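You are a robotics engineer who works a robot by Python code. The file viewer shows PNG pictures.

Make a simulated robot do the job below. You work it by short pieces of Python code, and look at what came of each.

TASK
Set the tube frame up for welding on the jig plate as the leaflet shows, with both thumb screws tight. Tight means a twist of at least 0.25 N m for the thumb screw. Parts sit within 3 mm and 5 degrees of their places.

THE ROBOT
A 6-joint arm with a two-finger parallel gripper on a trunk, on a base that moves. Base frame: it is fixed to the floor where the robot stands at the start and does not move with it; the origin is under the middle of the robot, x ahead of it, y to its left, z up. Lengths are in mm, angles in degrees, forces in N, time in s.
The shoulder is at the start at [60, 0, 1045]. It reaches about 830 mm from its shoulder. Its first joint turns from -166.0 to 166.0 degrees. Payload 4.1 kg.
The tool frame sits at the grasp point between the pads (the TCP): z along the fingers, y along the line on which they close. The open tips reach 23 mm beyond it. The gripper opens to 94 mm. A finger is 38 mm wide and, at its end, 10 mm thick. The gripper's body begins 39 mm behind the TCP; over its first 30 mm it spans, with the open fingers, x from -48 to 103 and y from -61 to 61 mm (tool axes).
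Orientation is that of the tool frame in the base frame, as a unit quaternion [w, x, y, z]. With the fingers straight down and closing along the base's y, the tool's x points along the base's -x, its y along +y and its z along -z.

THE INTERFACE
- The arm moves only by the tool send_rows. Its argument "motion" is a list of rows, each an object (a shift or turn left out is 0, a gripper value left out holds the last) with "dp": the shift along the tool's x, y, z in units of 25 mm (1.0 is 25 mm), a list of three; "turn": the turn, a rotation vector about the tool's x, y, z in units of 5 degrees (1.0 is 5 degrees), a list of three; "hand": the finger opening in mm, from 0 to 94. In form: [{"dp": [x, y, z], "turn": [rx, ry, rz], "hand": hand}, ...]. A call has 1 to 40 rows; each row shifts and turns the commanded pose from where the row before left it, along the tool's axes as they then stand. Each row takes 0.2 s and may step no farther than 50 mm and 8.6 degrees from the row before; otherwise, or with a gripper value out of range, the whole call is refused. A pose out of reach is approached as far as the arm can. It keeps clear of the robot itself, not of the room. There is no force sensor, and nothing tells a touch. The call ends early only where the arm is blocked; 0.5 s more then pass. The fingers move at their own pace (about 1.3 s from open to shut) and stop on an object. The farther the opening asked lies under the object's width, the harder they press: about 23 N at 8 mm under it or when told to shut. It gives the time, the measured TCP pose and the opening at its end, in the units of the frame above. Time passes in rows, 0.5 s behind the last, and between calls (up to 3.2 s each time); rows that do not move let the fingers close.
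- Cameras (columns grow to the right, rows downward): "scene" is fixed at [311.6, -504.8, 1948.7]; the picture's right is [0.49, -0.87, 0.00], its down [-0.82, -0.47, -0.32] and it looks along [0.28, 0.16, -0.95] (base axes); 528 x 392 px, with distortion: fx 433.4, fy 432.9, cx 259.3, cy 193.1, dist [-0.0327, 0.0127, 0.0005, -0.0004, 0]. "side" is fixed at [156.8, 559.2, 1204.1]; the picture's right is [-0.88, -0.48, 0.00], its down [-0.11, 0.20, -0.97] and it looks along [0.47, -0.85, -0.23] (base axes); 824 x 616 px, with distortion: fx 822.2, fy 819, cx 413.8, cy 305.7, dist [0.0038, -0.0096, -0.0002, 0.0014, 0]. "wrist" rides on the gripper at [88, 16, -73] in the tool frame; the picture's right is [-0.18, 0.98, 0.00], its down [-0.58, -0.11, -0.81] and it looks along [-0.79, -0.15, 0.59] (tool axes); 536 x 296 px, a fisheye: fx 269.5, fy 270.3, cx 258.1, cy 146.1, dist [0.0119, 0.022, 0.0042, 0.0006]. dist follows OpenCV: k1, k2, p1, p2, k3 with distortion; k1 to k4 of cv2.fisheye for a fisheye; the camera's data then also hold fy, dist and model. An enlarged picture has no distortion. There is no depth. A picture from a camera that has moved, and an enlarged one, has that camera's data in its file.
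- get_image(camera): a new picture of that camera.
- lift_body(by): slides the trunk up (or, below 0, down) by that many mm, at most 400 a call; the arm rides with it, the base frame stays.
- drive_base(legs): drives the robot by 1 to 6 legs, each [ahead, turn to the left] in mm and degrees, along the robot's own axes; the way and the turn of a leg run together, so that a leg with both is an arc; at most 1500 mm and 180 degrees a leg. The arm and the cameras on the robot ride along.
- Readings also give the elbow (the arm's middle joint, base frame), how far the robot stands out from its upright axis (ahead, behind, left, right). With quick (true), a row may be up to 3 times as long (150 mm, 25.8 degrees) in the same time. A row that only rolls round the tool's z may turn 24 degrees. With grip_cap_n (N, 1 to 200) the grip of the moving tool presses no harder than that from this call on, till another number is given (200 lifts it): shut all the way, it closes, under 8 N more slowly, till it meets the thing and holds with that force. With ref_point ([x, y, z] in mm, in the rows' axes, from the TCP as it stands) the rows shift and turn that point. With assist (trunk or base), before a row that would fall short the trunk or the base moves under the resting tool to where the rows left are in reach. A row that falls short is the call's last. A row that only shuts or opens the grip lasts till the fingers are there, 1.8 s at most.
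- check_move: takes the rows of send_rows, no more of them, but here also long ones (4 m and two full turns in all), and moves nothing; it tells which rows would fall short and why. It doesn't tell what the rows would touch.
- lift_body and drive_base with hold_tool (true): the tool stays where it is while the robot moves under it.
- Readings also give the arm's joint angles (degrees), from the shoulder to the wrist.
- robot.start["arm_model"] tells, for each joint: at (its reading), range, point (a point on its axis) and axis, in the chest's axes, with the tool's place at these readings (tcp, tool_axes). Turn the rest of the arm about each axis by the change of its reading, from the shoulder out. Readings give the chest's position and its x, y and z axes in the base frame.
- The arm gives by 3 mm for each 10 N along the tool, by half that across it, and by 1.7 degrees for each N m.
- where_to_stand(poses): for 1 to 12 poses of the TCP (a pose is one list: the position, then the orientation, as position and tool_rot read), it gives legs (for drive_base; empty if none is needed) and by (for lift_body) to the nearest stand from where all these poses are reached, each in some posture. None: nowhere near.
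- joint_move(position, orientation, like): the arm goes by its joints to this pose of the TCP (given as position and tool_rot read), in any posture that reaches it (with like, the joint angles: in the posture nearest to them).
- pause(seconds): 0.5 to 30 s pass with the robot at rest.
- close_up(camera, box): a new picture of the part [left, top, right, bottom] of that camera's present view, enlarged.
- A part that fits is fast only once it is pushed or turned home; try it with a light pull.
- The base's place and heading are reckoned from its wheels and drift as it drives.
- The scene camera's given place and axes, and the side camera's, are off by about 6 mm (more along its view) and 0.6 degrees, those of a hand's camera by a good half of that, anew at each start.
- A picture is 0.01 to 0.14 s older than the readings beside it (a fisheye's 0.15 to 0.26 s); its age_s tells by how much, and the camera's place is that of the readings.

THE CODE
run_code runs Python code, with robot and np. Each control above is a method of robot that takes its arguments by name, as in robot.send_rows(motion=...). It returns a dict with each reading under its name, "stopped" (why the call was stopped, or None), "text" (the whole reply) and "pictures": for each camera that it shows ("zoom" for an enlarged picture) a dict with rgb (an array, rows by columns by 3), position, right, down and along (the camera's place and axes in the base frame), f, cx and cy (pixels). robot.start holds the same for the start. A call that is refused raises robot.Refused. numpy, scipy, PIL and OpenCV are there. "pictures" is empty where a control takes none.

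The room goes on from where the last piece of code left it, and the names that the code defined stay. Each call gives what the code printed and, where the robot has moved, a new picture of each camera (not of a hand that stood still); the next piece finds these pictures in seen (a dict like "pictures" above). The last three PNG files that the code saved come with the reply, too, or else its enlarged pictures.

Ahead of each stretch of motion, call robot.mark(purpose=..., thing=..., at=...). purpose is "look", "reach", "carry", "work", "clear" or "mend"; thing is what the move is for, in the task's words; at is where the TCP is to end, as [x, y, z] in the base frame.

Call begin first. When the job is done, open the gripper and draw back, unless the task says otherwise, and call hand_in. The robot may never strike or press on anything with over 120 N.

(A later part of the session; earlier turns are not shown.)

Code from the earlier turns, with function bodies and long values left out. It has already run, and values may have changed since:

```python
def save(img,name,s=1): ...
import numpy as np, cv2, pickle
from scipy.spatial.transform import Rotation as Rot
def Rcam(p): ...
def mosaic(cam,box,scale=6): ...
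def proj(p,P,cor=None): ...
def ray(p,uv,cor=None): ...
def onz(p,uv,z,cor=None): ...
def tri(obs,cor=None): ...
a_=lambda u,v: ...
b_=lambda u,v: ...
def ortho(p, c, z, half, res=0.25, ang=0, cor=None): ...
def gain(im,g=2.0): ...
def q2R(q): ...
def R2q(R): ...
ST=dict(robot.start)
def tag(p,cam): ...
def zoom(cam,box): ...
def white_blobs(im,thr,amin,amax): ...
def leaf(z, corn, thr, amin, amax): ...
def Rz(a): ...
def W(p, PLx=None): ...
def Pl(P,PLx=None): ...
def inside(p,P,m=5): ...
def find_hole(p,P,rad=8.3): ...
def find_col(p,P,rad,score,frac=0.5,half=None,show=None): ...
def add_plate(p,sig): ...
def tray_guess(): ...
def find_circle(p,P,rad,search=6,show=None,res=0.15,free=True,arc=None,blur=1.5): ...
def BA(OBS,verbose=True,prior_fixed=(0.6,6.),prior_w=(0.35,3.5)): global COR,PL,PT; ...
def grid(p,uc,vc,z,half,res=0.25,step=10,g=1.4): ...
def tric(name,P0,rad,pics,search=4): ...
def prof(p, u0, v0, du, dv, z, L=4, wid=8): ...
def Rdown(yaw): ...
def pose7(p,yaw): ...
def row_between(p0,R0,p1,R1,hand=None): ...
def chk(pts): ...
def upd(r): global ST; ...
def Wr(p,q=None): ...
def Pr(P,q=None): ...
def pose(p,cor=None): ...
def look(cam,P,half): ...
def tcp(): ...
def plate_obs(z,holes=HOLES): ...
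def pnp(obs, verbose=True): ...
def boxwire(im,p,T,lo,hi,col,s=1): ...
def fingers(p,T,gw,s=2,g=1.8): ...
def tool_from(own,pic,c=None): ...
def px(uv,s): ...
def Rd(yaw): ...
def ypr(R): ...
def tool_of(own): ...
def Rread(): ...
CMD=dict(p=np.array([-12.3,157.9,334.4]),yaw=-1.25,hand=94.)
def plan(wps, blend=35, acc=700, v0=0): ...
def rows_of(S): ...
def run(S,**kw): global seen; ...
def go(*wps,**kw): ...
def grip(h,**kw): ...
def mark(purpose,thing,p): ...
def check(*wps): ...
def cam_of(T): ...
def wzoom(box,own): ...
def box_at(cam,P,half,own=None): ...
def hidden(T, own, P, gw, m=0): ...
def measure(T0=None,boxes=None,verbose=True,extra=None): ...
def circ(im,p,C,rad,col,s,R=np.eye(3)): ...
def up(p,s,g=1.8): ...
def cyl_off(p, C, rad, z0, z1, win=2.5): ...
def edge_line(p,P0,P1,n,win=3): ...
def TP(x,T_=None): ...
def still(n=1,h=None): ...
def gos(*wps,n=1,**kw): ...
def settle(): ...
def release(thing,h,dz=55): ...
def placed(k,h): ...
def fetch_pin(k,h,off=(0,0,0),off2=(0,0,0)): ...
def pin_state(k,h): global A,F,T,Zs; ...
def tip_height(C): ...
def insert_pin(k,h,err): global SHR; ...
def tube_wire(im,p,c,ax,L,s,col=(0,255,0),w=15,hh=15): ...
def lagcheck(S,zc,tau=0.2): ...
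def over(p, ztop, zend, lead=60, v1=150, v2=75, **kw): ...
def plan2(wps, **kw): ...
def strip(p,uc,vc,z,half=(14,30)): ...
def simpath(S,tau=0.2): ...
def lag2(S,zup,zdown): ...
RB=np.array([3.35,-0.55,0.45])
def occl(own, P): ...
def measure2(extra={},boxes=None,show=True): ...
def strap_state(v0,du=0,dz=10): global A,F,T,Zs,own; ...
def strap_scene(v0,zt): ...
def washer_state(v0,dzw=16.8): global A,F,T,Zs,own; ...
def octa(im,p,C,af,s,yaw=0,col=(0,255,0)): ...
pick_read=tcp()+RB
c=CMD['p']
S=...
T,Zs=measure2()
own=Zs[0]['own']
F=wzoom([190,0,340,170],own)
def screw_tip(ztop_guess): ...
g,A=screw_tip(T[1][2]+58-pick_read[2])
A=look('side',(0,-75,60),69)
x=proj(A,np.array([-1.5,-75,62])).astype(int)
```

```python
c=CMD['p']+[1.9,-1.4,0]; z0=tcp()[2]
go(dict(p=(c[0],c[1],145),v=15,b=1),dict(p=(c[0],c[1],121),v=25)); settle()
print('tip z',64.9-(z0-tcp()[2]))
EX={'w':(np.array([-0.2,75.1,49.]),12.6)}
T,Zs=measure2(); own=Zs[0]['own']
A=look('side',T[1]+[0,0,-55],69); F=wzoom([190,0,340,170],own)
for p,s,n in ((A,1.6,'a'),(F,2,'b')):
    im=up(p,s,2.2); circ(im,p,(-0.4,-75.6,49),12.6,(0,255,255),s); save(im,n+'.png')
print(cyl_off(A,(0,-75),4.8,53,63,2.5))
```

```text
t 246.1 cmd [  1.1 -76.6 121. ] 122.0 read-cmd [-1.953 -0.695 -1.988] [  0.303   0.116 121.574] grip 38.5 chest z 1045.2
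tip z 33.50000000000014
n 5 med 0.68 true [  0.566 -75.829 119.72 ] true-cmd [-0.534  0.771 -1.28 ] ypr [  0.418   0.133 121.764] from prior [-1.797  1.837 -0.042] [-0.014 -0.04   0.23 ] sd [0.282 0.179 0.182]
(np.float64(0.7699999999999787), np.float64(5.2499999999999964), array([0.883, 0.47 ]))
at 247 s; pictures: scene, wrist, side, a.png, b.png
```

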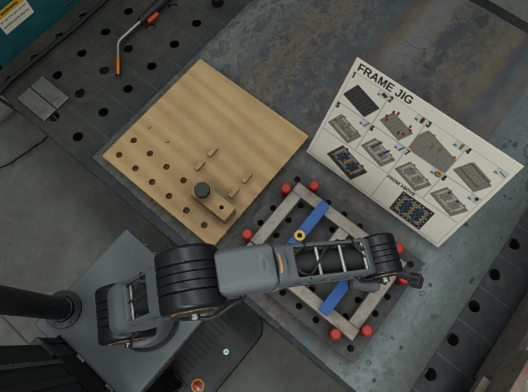

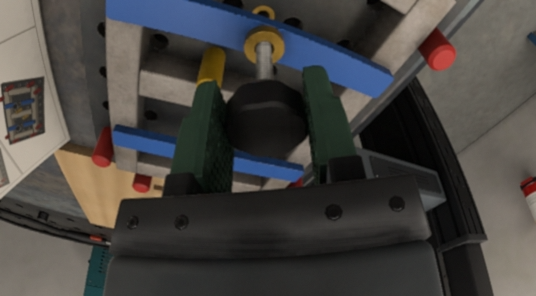

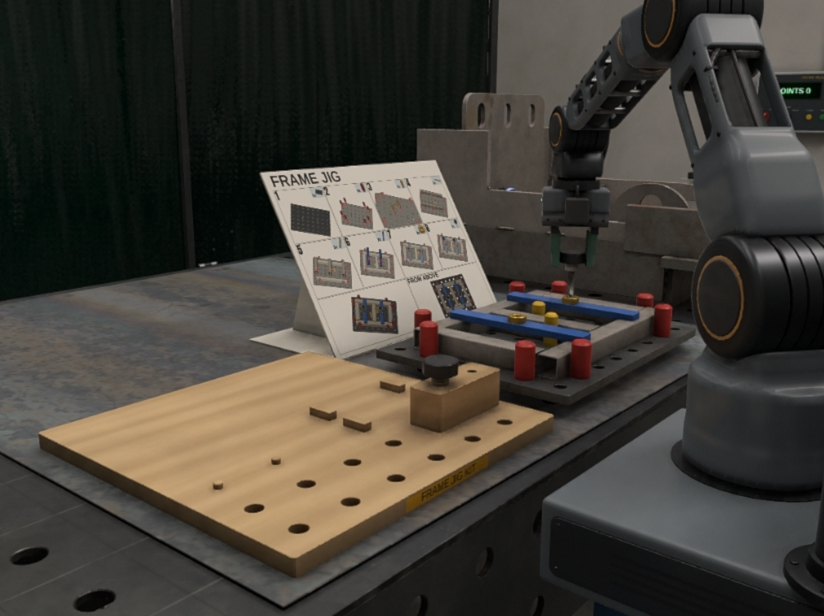

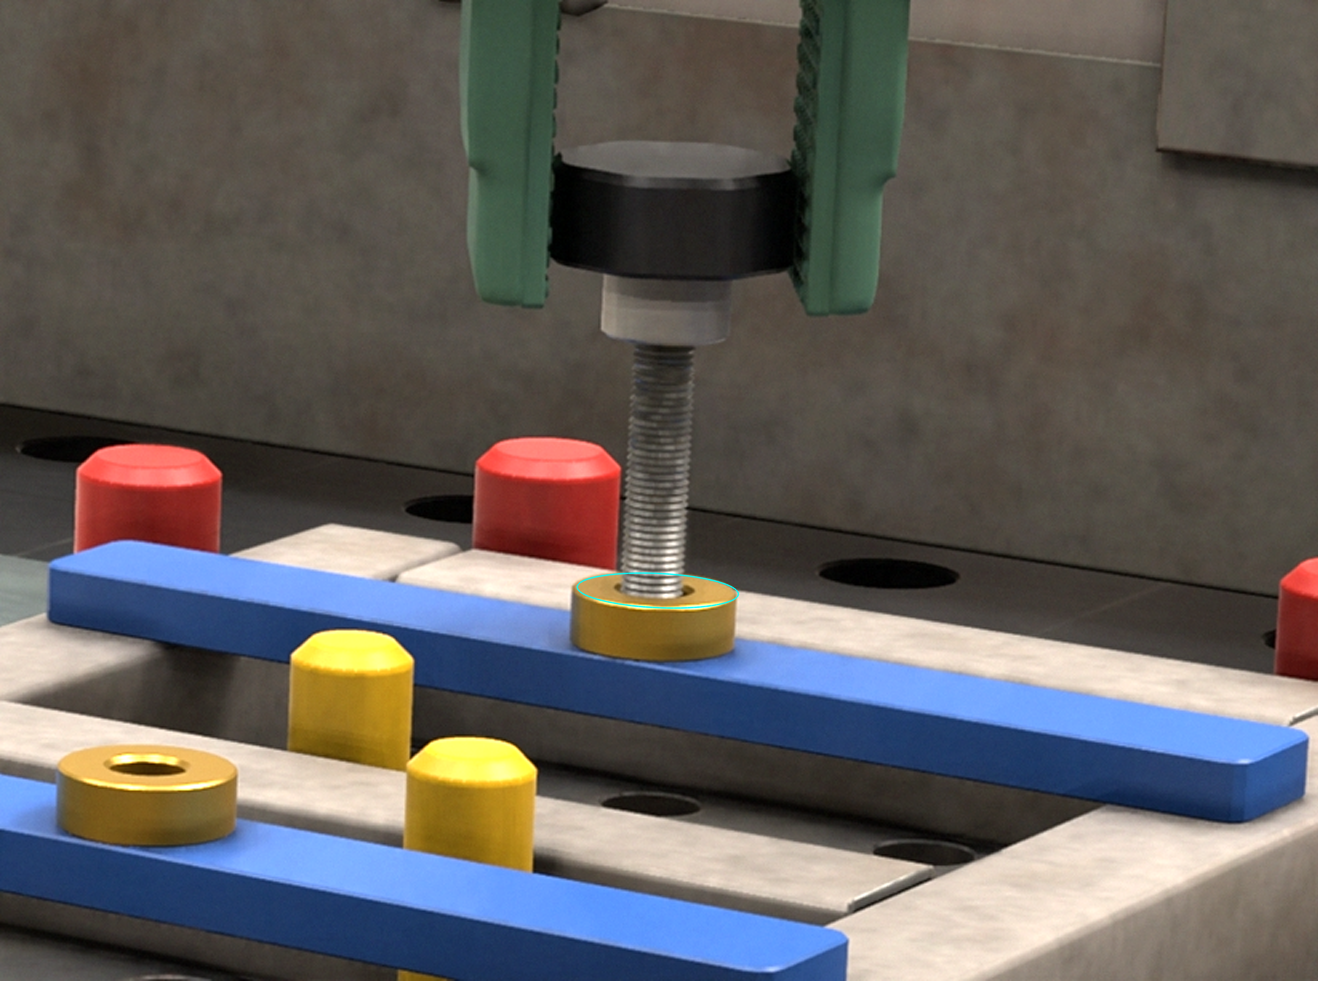

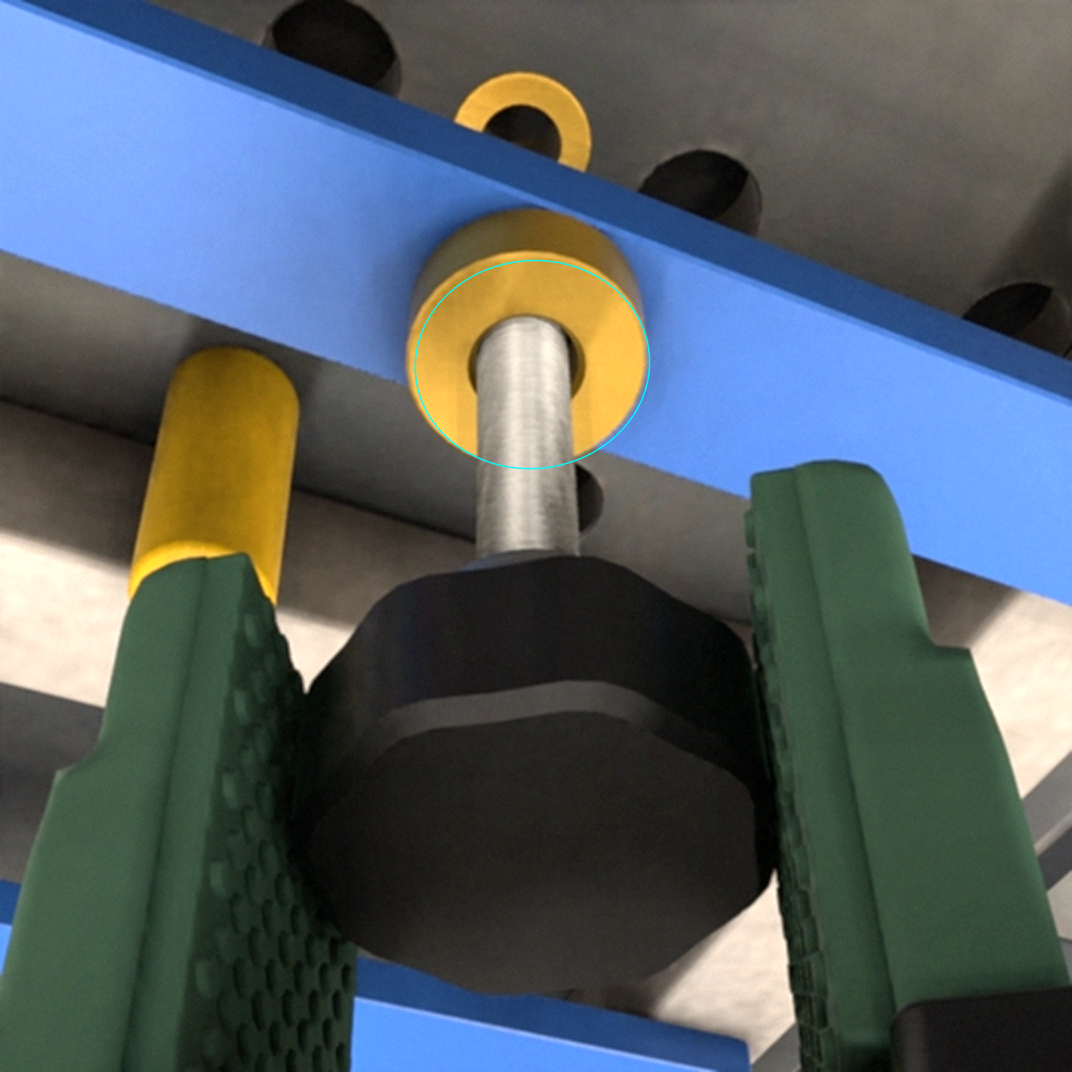

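```python
F=wzoom(box_at('wrist',np.array([0,-75,10.]),45,own),own)
f=find_circle(F,np.array([0,-75,0.1]),9,2.5); print('bush',f and onz(F,f[0],0.1),f and f[1:])
f=find_circle(F,np.array([0,-75.6,49]),12.6,2.5); print('washer',f and onz(F,f[0],49),f and f[1:])
save(grid(F,0,-75,0.1,(16,16),0.04,2,1.3),'a.png'); save(grid(F,0,-75,49,(16,16),0.04,2,1.3),'b.png')
for v in (-75,): print(strap_scene(v,40))
```

```text
bush [  0.062 -74.986   0.1  ] (np.float64(8.82905317686109), np.int64(59), np.float64(0.13455479390339614))
washer [  0.421 -76.067  49.   ] (np.float64(12.847679235848776), np.int64(86), np.float64(0.08973856808308021))
ends 104.55 -107.6 sides [-60.55, -88.1, -63.4, -88.5]
[-2.35   0.025]
at 247 s; pictures: a.png, b.png
```

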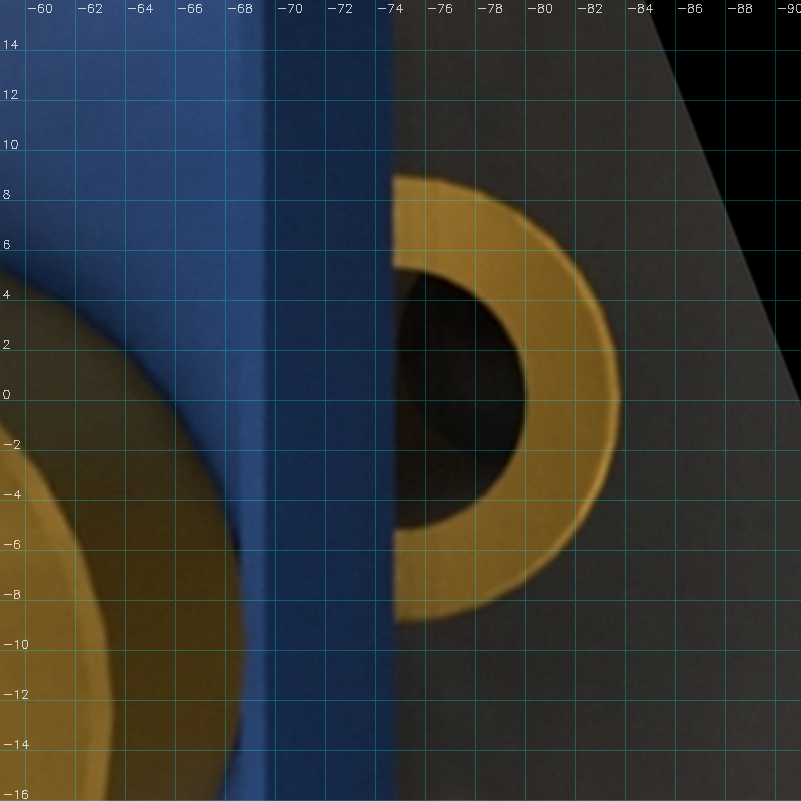

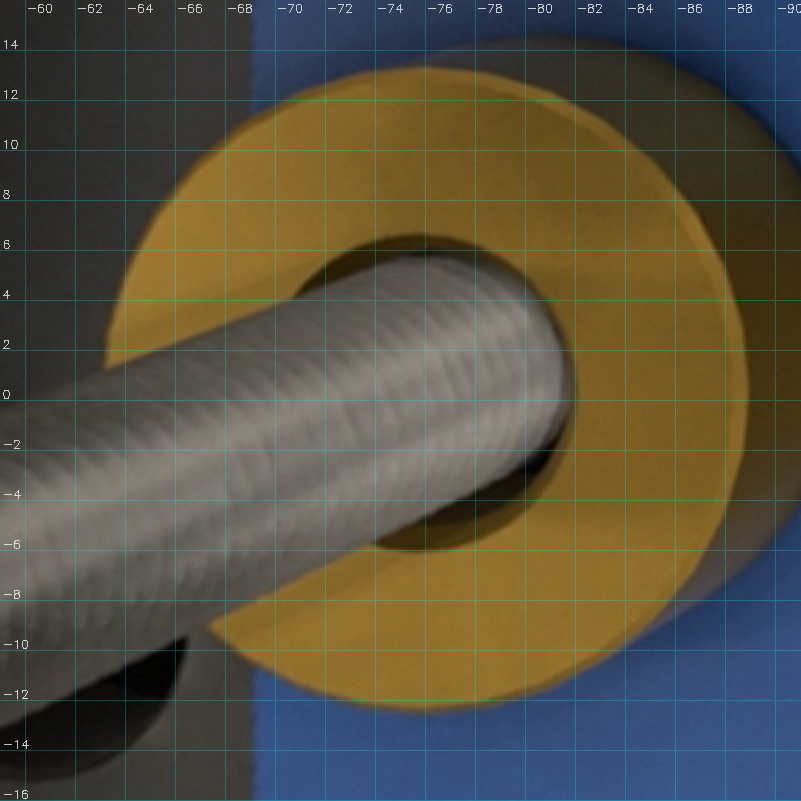

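```python
c=CMD['p']+[-0.7,0.5,0]
go(dict(p=(c[0],c[1],112),v=25,b=1),dict(p=(c[0],c[1],89.5),v=35)); settle()
T,Zs=measure2(); own=Zs[0]['own']; print('tip z',T[1][2]-85.65)
F=wzoom(box_at('wrist',np.array([0,-75,10.]),35,own),own); A=look('side',T[1]+[0,0,-45],69)
f=find_circle(F,np.array([0,-75,0.1]),9,2.5); print('bush',f and onz(F,f[0],0.1),f and f[1:])
save(grid(F,0,-75,T[1][2]-85.65+1,(16,16),0.04,2,2),'a.png'); save(up(F,1.6,2.2),'b.png'); save(up(A,1.4,2.2),'c.png')
print(cyl_off(A,(0,-75),4.8,51,57,2.5),cyl_off(A,(0,-75),4.8,24,29,2.5))
```

```text
t 248.2 cmd [  0.4 -76.1  89.5] 122.0 read-cmd [-2.61   0.694 -0.688] [  0.303   0.116 121.574] grip 38.5 chest z 1045.2
n 2 med 0.34 true [ -0.775 -75.824  88.921] true-cmd [-1.175  0.276 -0.579] ypr [  0.468   0.196 121.637] from prior [-2.014  0.114 -0.541] [0.036 0.023 0.104] sd [0.376 0.231 0.466]
tip z 3.2712061349705692
bush [ -0.663 -75.392   0.1  ] (np.float64(8.8625592969311), np.int64(57), np.float64(0.02072590830678873))
(np.float64(0.7849999999999784), np.float64(5.234999999999998), array([0.883, 0.47 ])) (np.float64(0.5599999999999801), np.float64(4.140000000000004), array([0.883, 0.47 ]))
at 249 s; pictures: scene, wrist, side, a.png, b.png, c.png
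```

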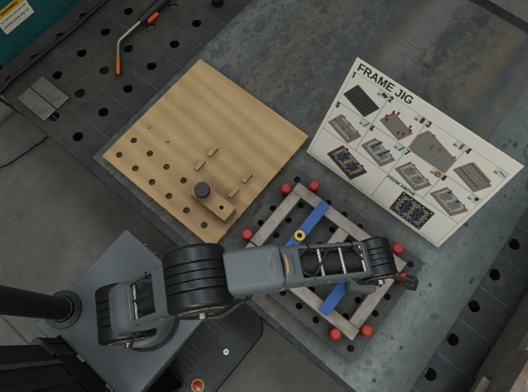

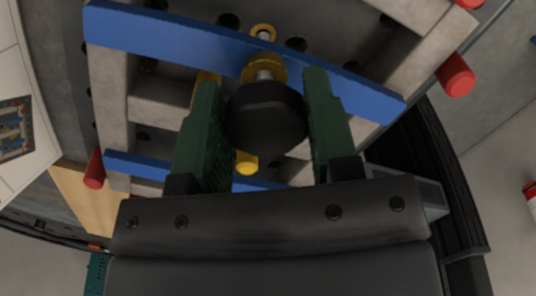

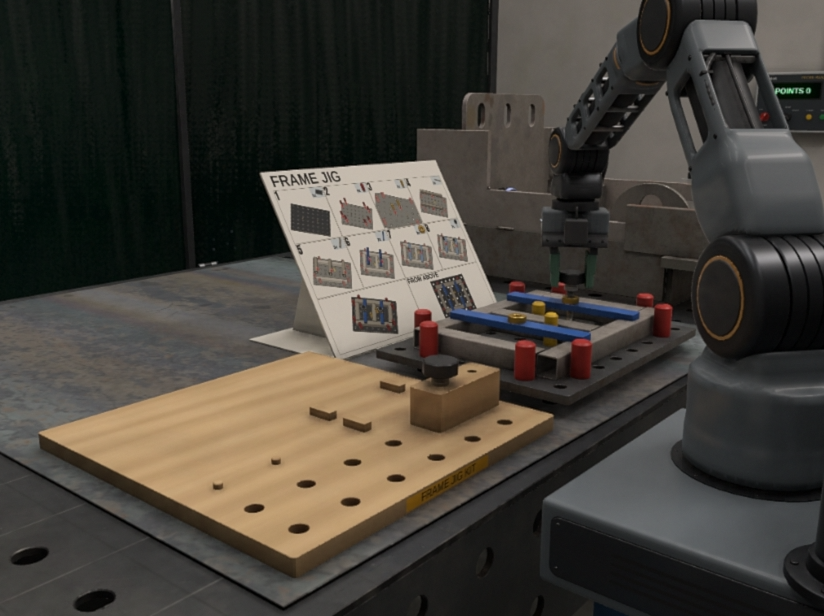

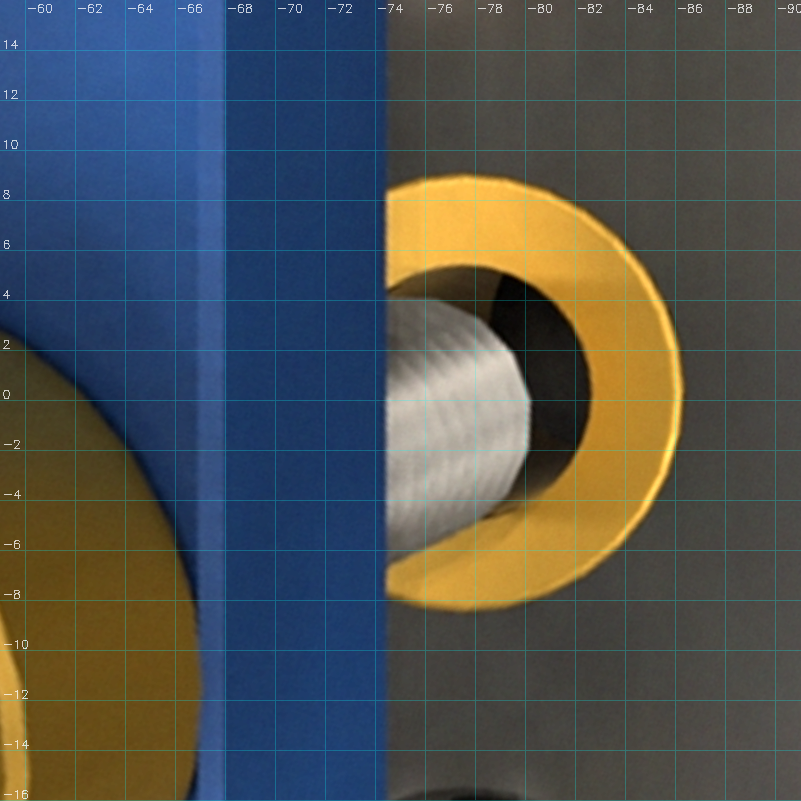

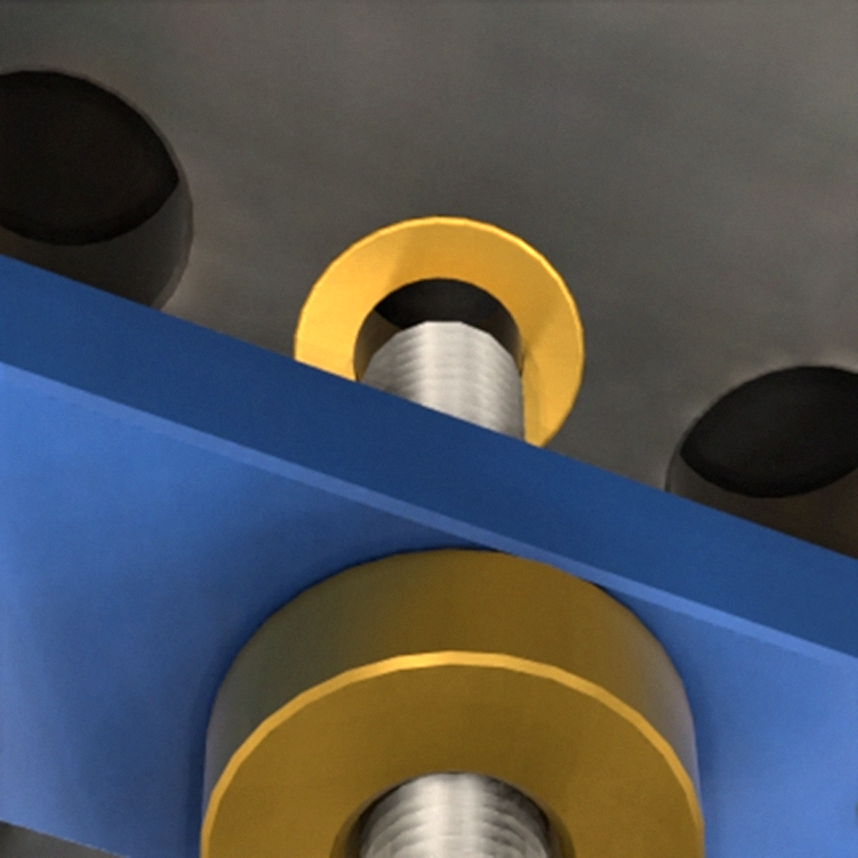

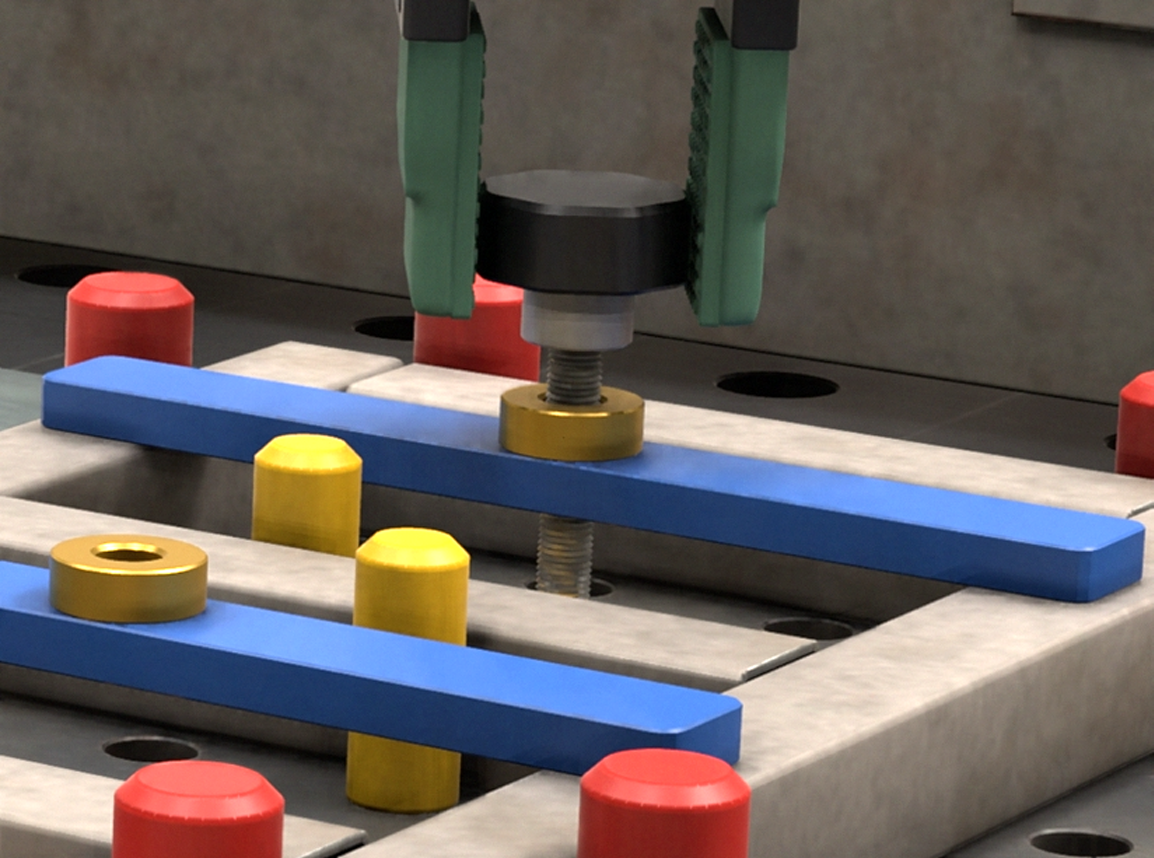

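```python
def collar_z(v0,zg):
    # height of the knob's top from the side view (far top edge against the background), and collar gap
    A=look('side',(0,v0,65),69); C=np.array([0,v0,zg]); t=pose(A)[1]; d=t-C; d[2]=0; d/=np.linalg.norm(d); n=np.array([-d[1],d[0],0])
    return A,zg+edge_line(A,C+d*9.8-n*2,C+d*9.8+n*2,(0,0,1),2.5)
c=CMD['p']
mark('work','thumb screw',(0,-75,79))
go(dict(p=(c[0],c[1],83.8),v=10)); settle()
T,Zs=measure2(); own=Zs[0]['own']; print('tip z',T[1][2]-85.65)
A,zc=collar_z(-75,T[1][2]-29.65); print('collar',zc)
F=wzoom(box_at('wrist',np.array([0,-75,10.]),35,own),own)
save(up(F,1.6,2.2),'b.png'); save(up(A,1.4,2.2),'c.png')
```

```text
t 249.5 cmd [  0.4 -76.1  83.8] 122.0 read-cmd [-3.074  1.017 -0.388] [  0.151   0.058 121.668] grip 38.5 chest z 1045.3
n 2 med 0.41 true [ -0.699 -74.949  84.09 ] true-cmd [-1.099  1.151  0.29 ] ypr [  0.318   0.169 121.692] from prior [-1.375  0.684  0.228] [0.037 0.054 0.064] sd [0.361 0.218 0.447]
tip z -1.5599388252563529
collar 55.21006117474366
at 250 s; pictures: scene, wrist, side, b.png, c.png
```

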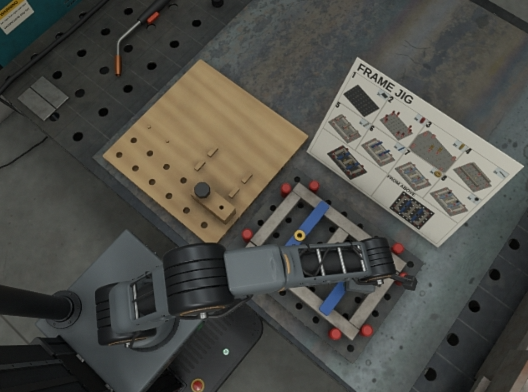

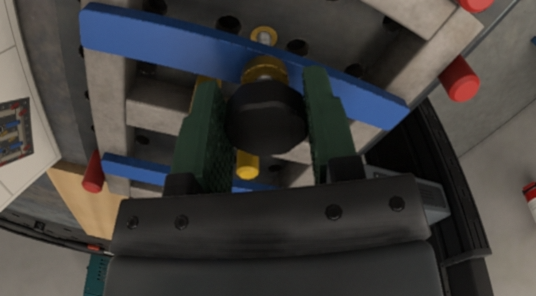

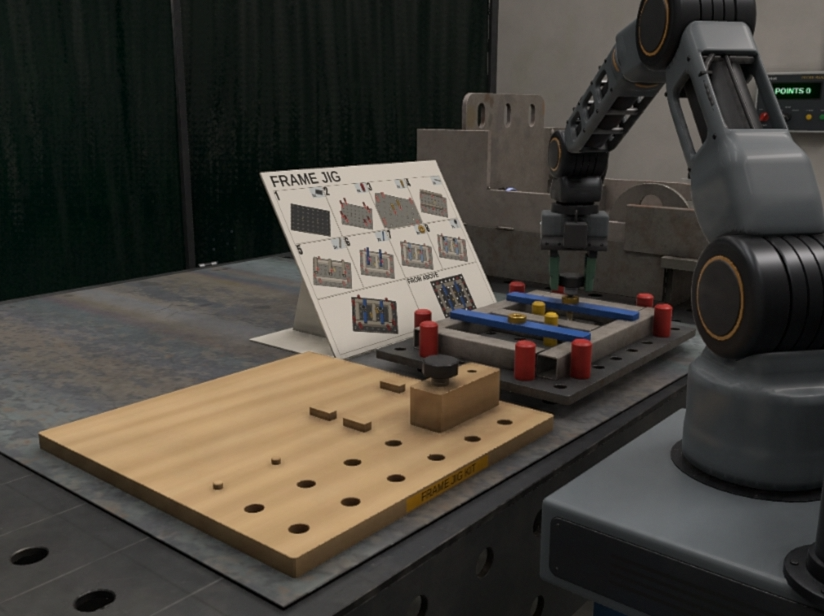

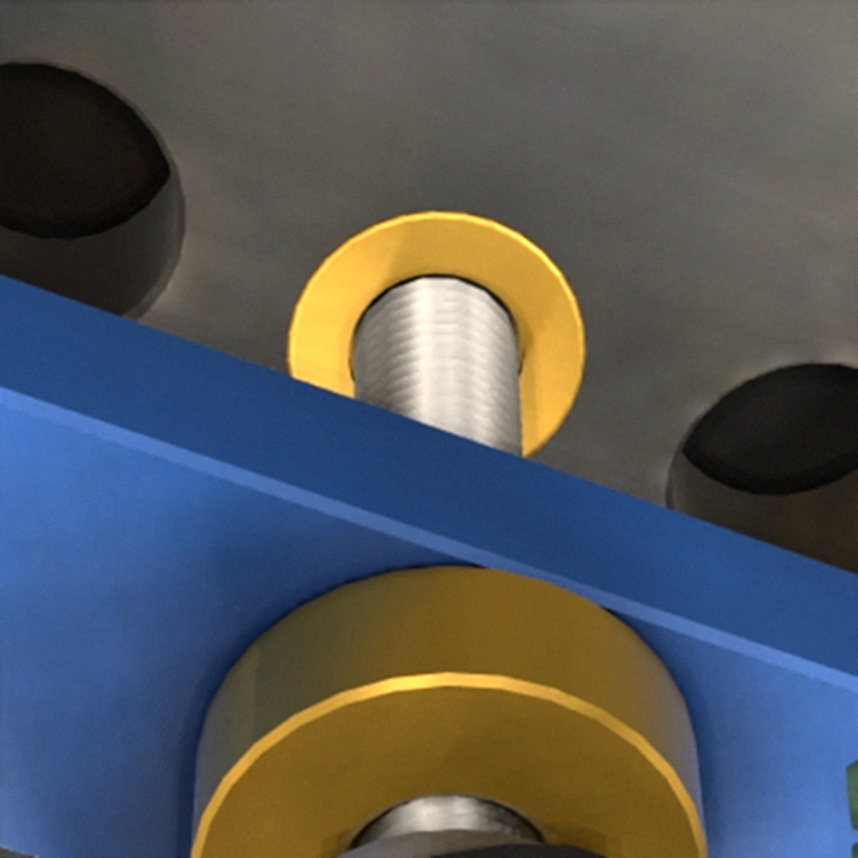

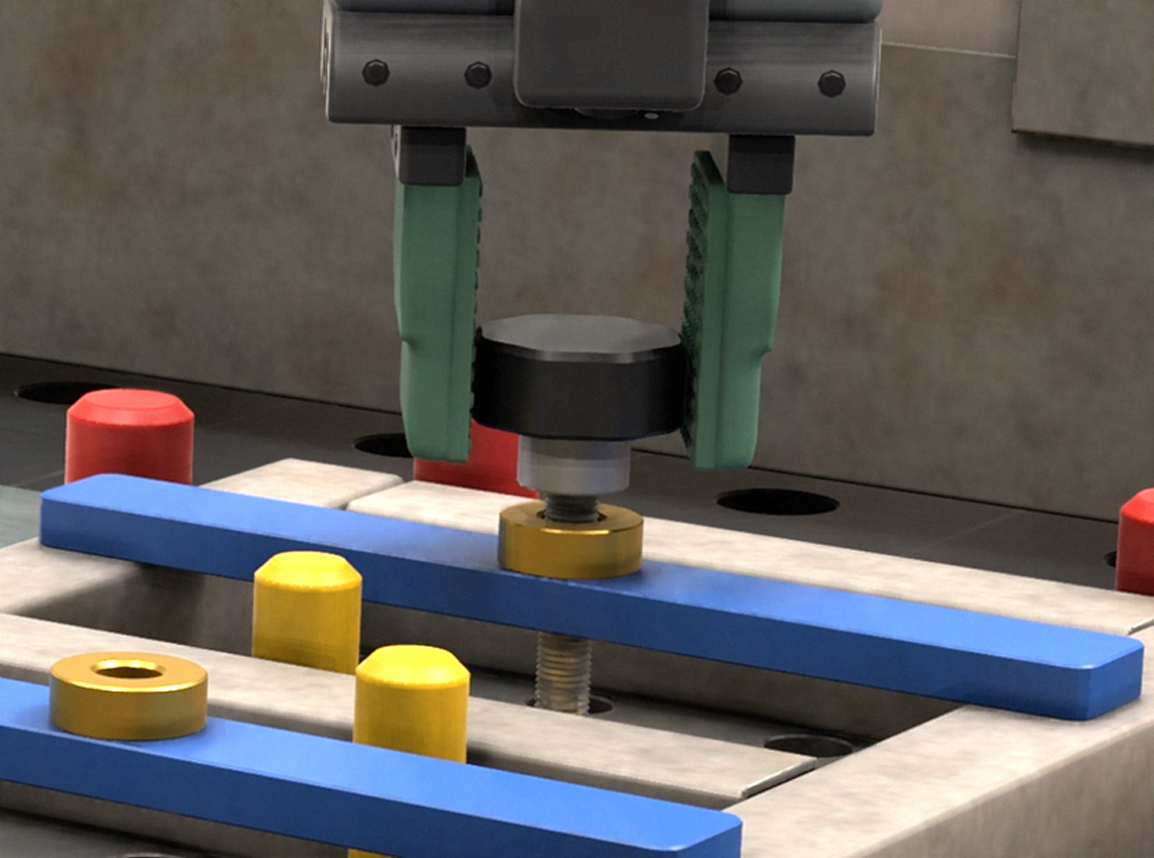

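```python
def row_between(p0,R0,p1,R1,hand=None):
    r=dict(dp=[round(float(x),7) for x in R0.T@(p1-p0)/25],turn=[round(float(x),7) for x in np.degrees(Rot.from_matrix(R0.T@R1).as_rotvec())/5])
    if hand is not None: r['hand']=float(hand)
    return r
def roll_rows(p,y0,y1,h,step=23.0,ramp=True):
    n=int(np.ceil(abs(y1-y0)/step))+(1 if ramp and abs(y1-y0)>60 else 0)
    w=np.ones(n)
    if ramp and abs(y1-y0)>60: w[0]=w[-1]=0.5
    ys=y0+(y1-y0)*np.cumsum(w)/w.sum()
    return [[p[0],p[1],p[2],y,h] for y in ys]
c=CMD['p']+[0.2,0,-1.6]
S=np.array([[c[0],c[1],c[2],122,28]]+roll_rows(c,122,122-315,28))
print(robot.check_move(motion=rows_of(S))['text'])
run(S); settle(); print(ST['joint angles'])
A,zc=collar_z(-75,54); print('collar',zc)
save(up(A,1.4,2.2),'c.png')
```

```text
every row is in reach
t 253.6 cmd [  0.6 -76.1  82.2] -193.0 read-cmd [-3.06   0.954  0.512] [  0.12    0.226 167.156] grip 38.6 chest z 1045.2
[38.9, 29.8, 0.0, 92.9, 0.0, 57.5, 152.7]
collar 53.96
at 254 s; pictures: scene, wrist, side, c.png
```

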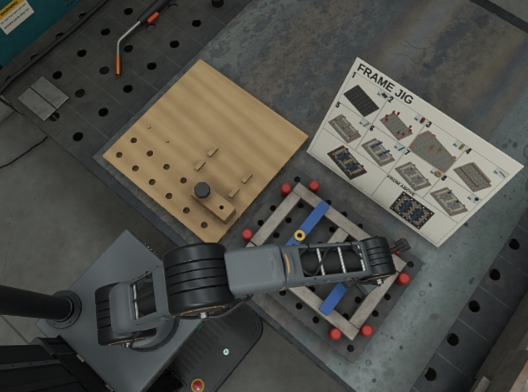

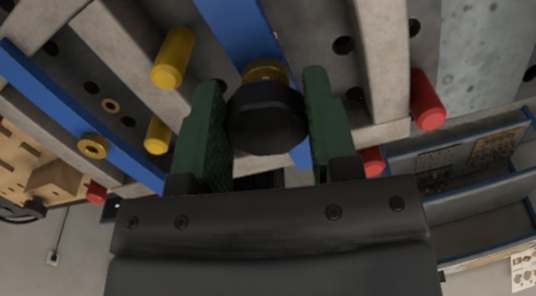

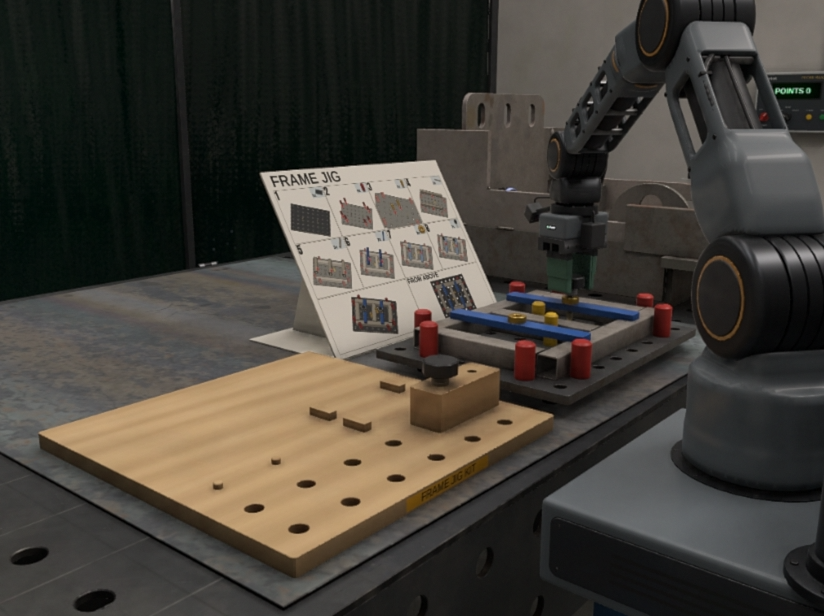

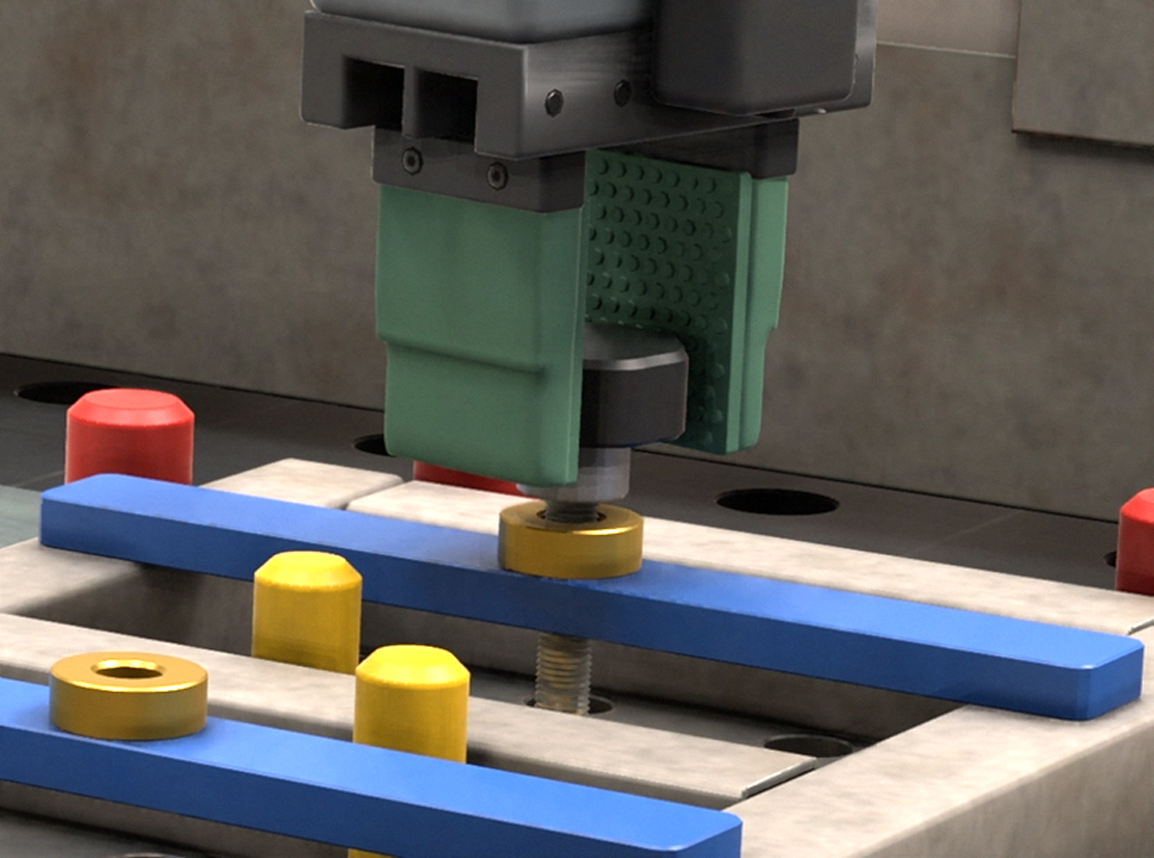

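```python
def rewind(y1,z=None,h=50):
    c=CMD['p'].copy(); y0=CMD['yaw']
    grip(h)
    S=roll_rows(c,y0,y1,h)
    if z is not None:
        S[-1][2]=z
        if abs(S[-1][3]-S[-2][3])>8.5: S.insert(-1,[c[0],c[1],c[2],y1-8*np.sign(y1-y0),h])
    run(S)
rewind(122,z=82.2)
A,zc=collar_z(-75,54); print('collar',zc)
print(tcp()+RB)
save(up(A,1.4,2.2),'c.png')
```

```text
t 254.9 cmd [  0.6 -76.1  82.2] -193.0 read-cmd [-4.392  1.018 -0.888] [  0.12    0.226 167.156] grip 49.5 chest z 1045.2
t 258.5 cmd [  0.6 -76.1  82.2] 122.0 read-cmd [-3.865  0.91  -0.788] [ -0.071   0.407 122.241] grip 49.5 chest z 1045.2
collar 53.93
[  0.085 -75.74   81.862]
at 258 s; pictures: scene, wrist, side, c.png
```

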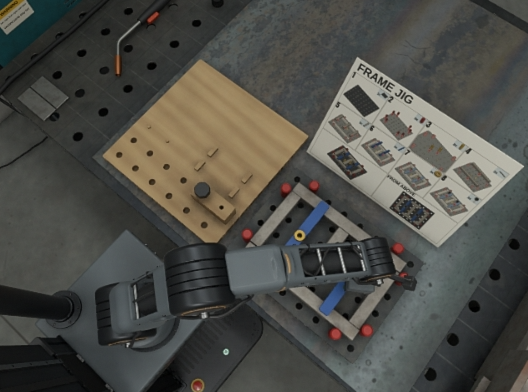

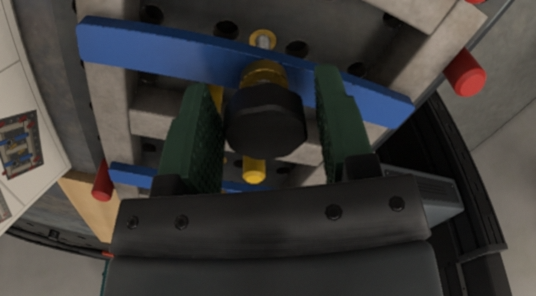

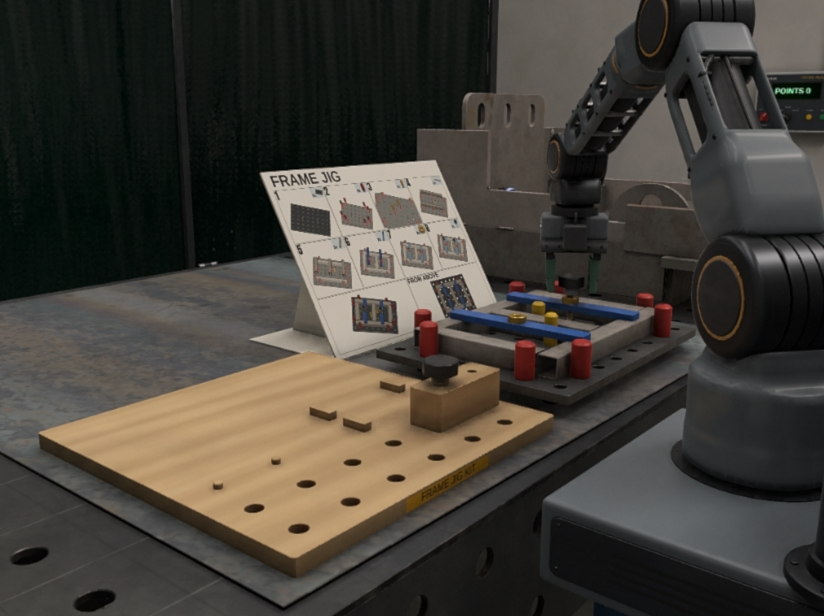

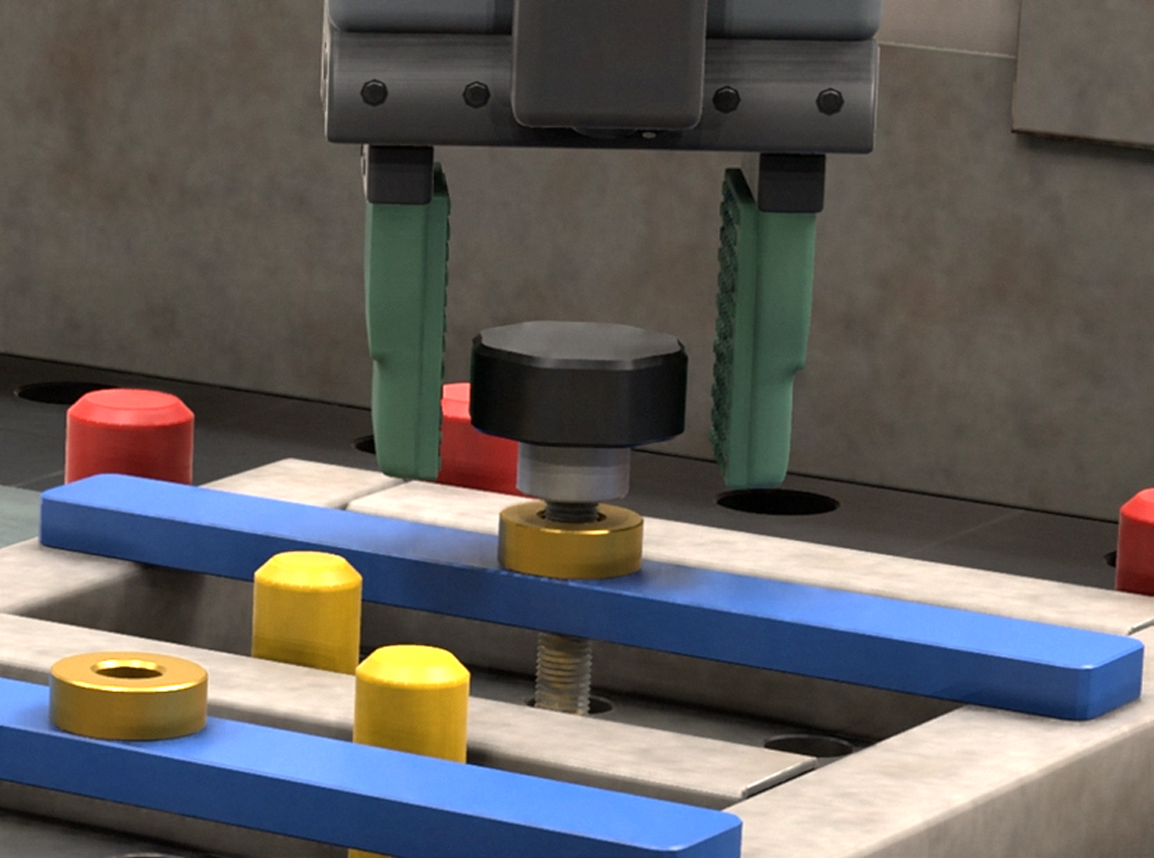

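```python
def stroke(deg,dz=1.3,step=23):
    grip(28); c=CMD['p']-[0,0,dz]; y0=CMD['yaw']
    run([[c[0],c[1],c[2],y0-6,28]]+roll_rows(c,y0-6,y0-deg,28,step))
def rewind(y1,h=50):
    c=CMD['p'].copy(); y0=CMD['yaw']; grip(h); run(roll_rows(c,y0,y1,h))
for i,zg in enumerate((52.6,51.3)):
    stroke(315); rewind(122)
    A,zc=collar_z(-75,zg); print('collar',zc)
save(up(A,1.4,2.2),'c.png')
```

```text
t 259.4 cmd [  0.6 -76.1  82.2] 122.0 read-cmd [-3.203  0.623 -1.288] [  0.151   0.058 121.828] grip 37.7 chest z 1045.2
t 263.0 cmd [  0.6 -76.1  80.9] -193.0 read-cmd [-3.265  1.526 -0.988] [  0.115  -0.003 166.908] grip 37.7 chest z 1045.2
t 263.8 cmd [  0.6 -76.1  80.9] -193.0 read-cmd [-4.599  0.473 -0.788] [  0.115  -0.003 166.796] grip 49.6 chest z 1045.2
t 267.3 cmd [  0.6 -76.1  80.9] 122.0 read-cmd [-2.802  0.086 -1.288] [ -0.059   0.151 122.241] grip 49.6 chest z 1045.2
collar 52.68
t 268.2 cmd [  0.6 -76.1  80.9] 122.0 read-cmd [-2.622  0.22  -1.188] [ -0.105   0.046 122.241] grip 38.6 chest z 1045.2
t 271.9 cmd [  0.6 -76.1  79.6] -193.0 read-cmd [-2.389  1.176 -0.088] [  0.      0.    167.044] grip 38.6 chest z 1044.7
t 272.7 cmd [  0.6 -76.1  79.6] -193.0 read-cmd [-3.16  -0.182 -0.488] [  0.003   0.115 167.044] grip 49.6 chest z 1044.7
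t 276.1 cmd [  0.6 -76.1  79.6] 122.0 read-cmd [-1.645  2.123 -1.088] [  0.046   0.105 122.495] grip 49.6 chest z 1044.7
collar 51.5
at 276 s; pictures: scene, wrist, side, c.png
```

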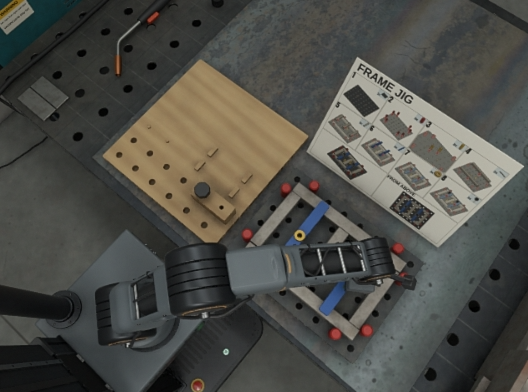

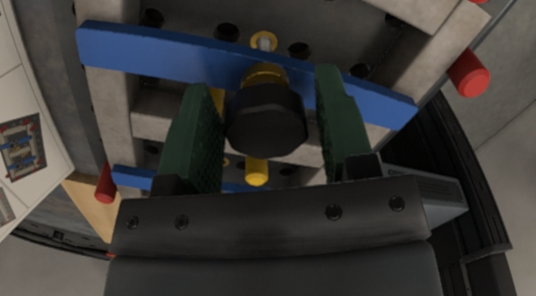

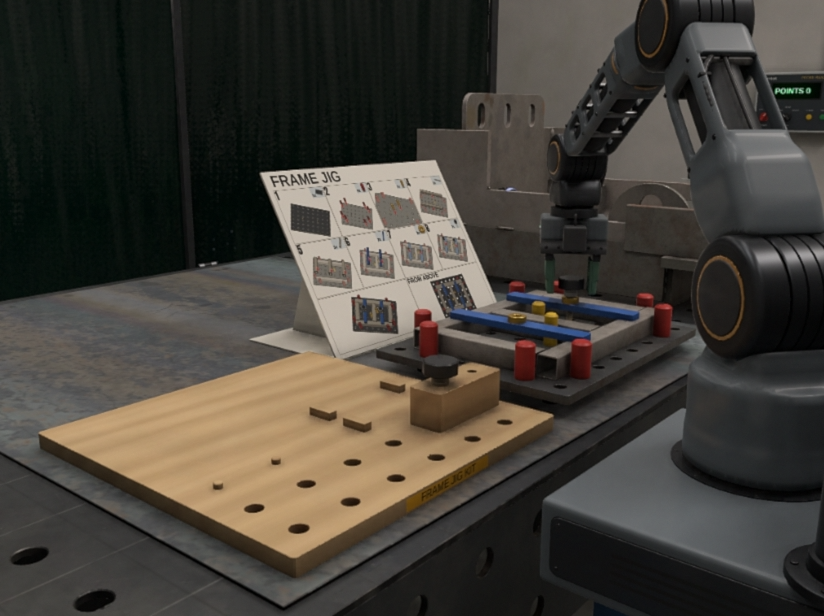

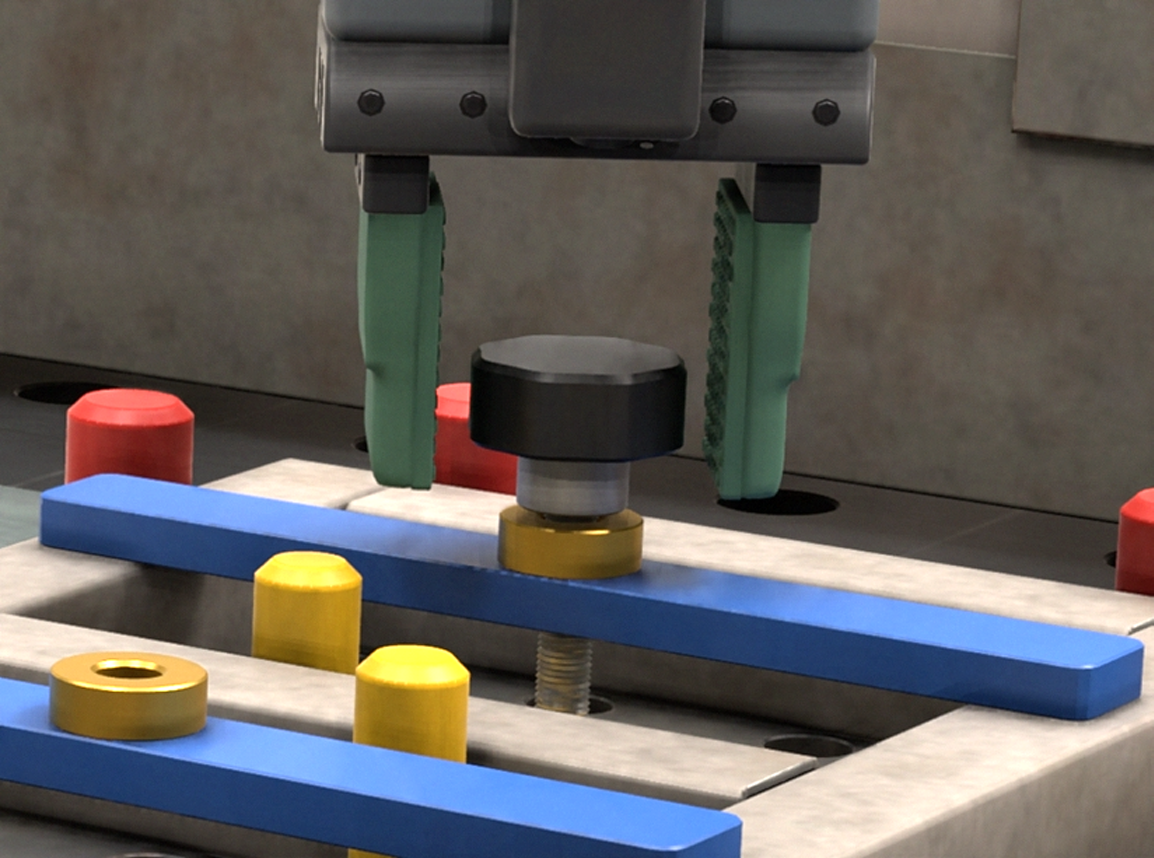

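```python
def knob_view(v0,ztop,name):
    T=(Rread(),tcp()+RB); own=cam_of(T); F=wzoom([205,60,330,185],own)
    C=np.array([0,v0,ztop]); o,G=ortho(F,C,ztop,28,0.08,CMD['yaw']); 
    g=gain(o,3); g=np.ascontiguousarray(g); save(g,name); return F
knob_view(-75,79.4,'a.png')
stroke(315); settle()
knob_view(-75,78.1,'b.png')
A,zc=collar_z(-75,50.1); print('collar',zc, ST['joint angles'])
save(up(A,1.4,2.2),'c.png')
```

```text
t 276.9 cmd [  0.6 -76.1  79.6] 122.0 read-cmd [-1.898  0.147 -0.688] [  0.      0.    121.987] grip 37.4 chest z 1043.9
t 280.5 cmd [  0.6 -76.1  78.3] -193.0 read-cmd [-2.8    1.204  0.012] [ -0.006  -0.229 166.908] grip 37.5 chest z 1043.9
collar 49.85 [38.9, 30.0, 0.0, 93.5, 0.2, 56.2, 152.8]
at 281 s; pictures: scene, wrist, side, a.png, b.png, c.png
```

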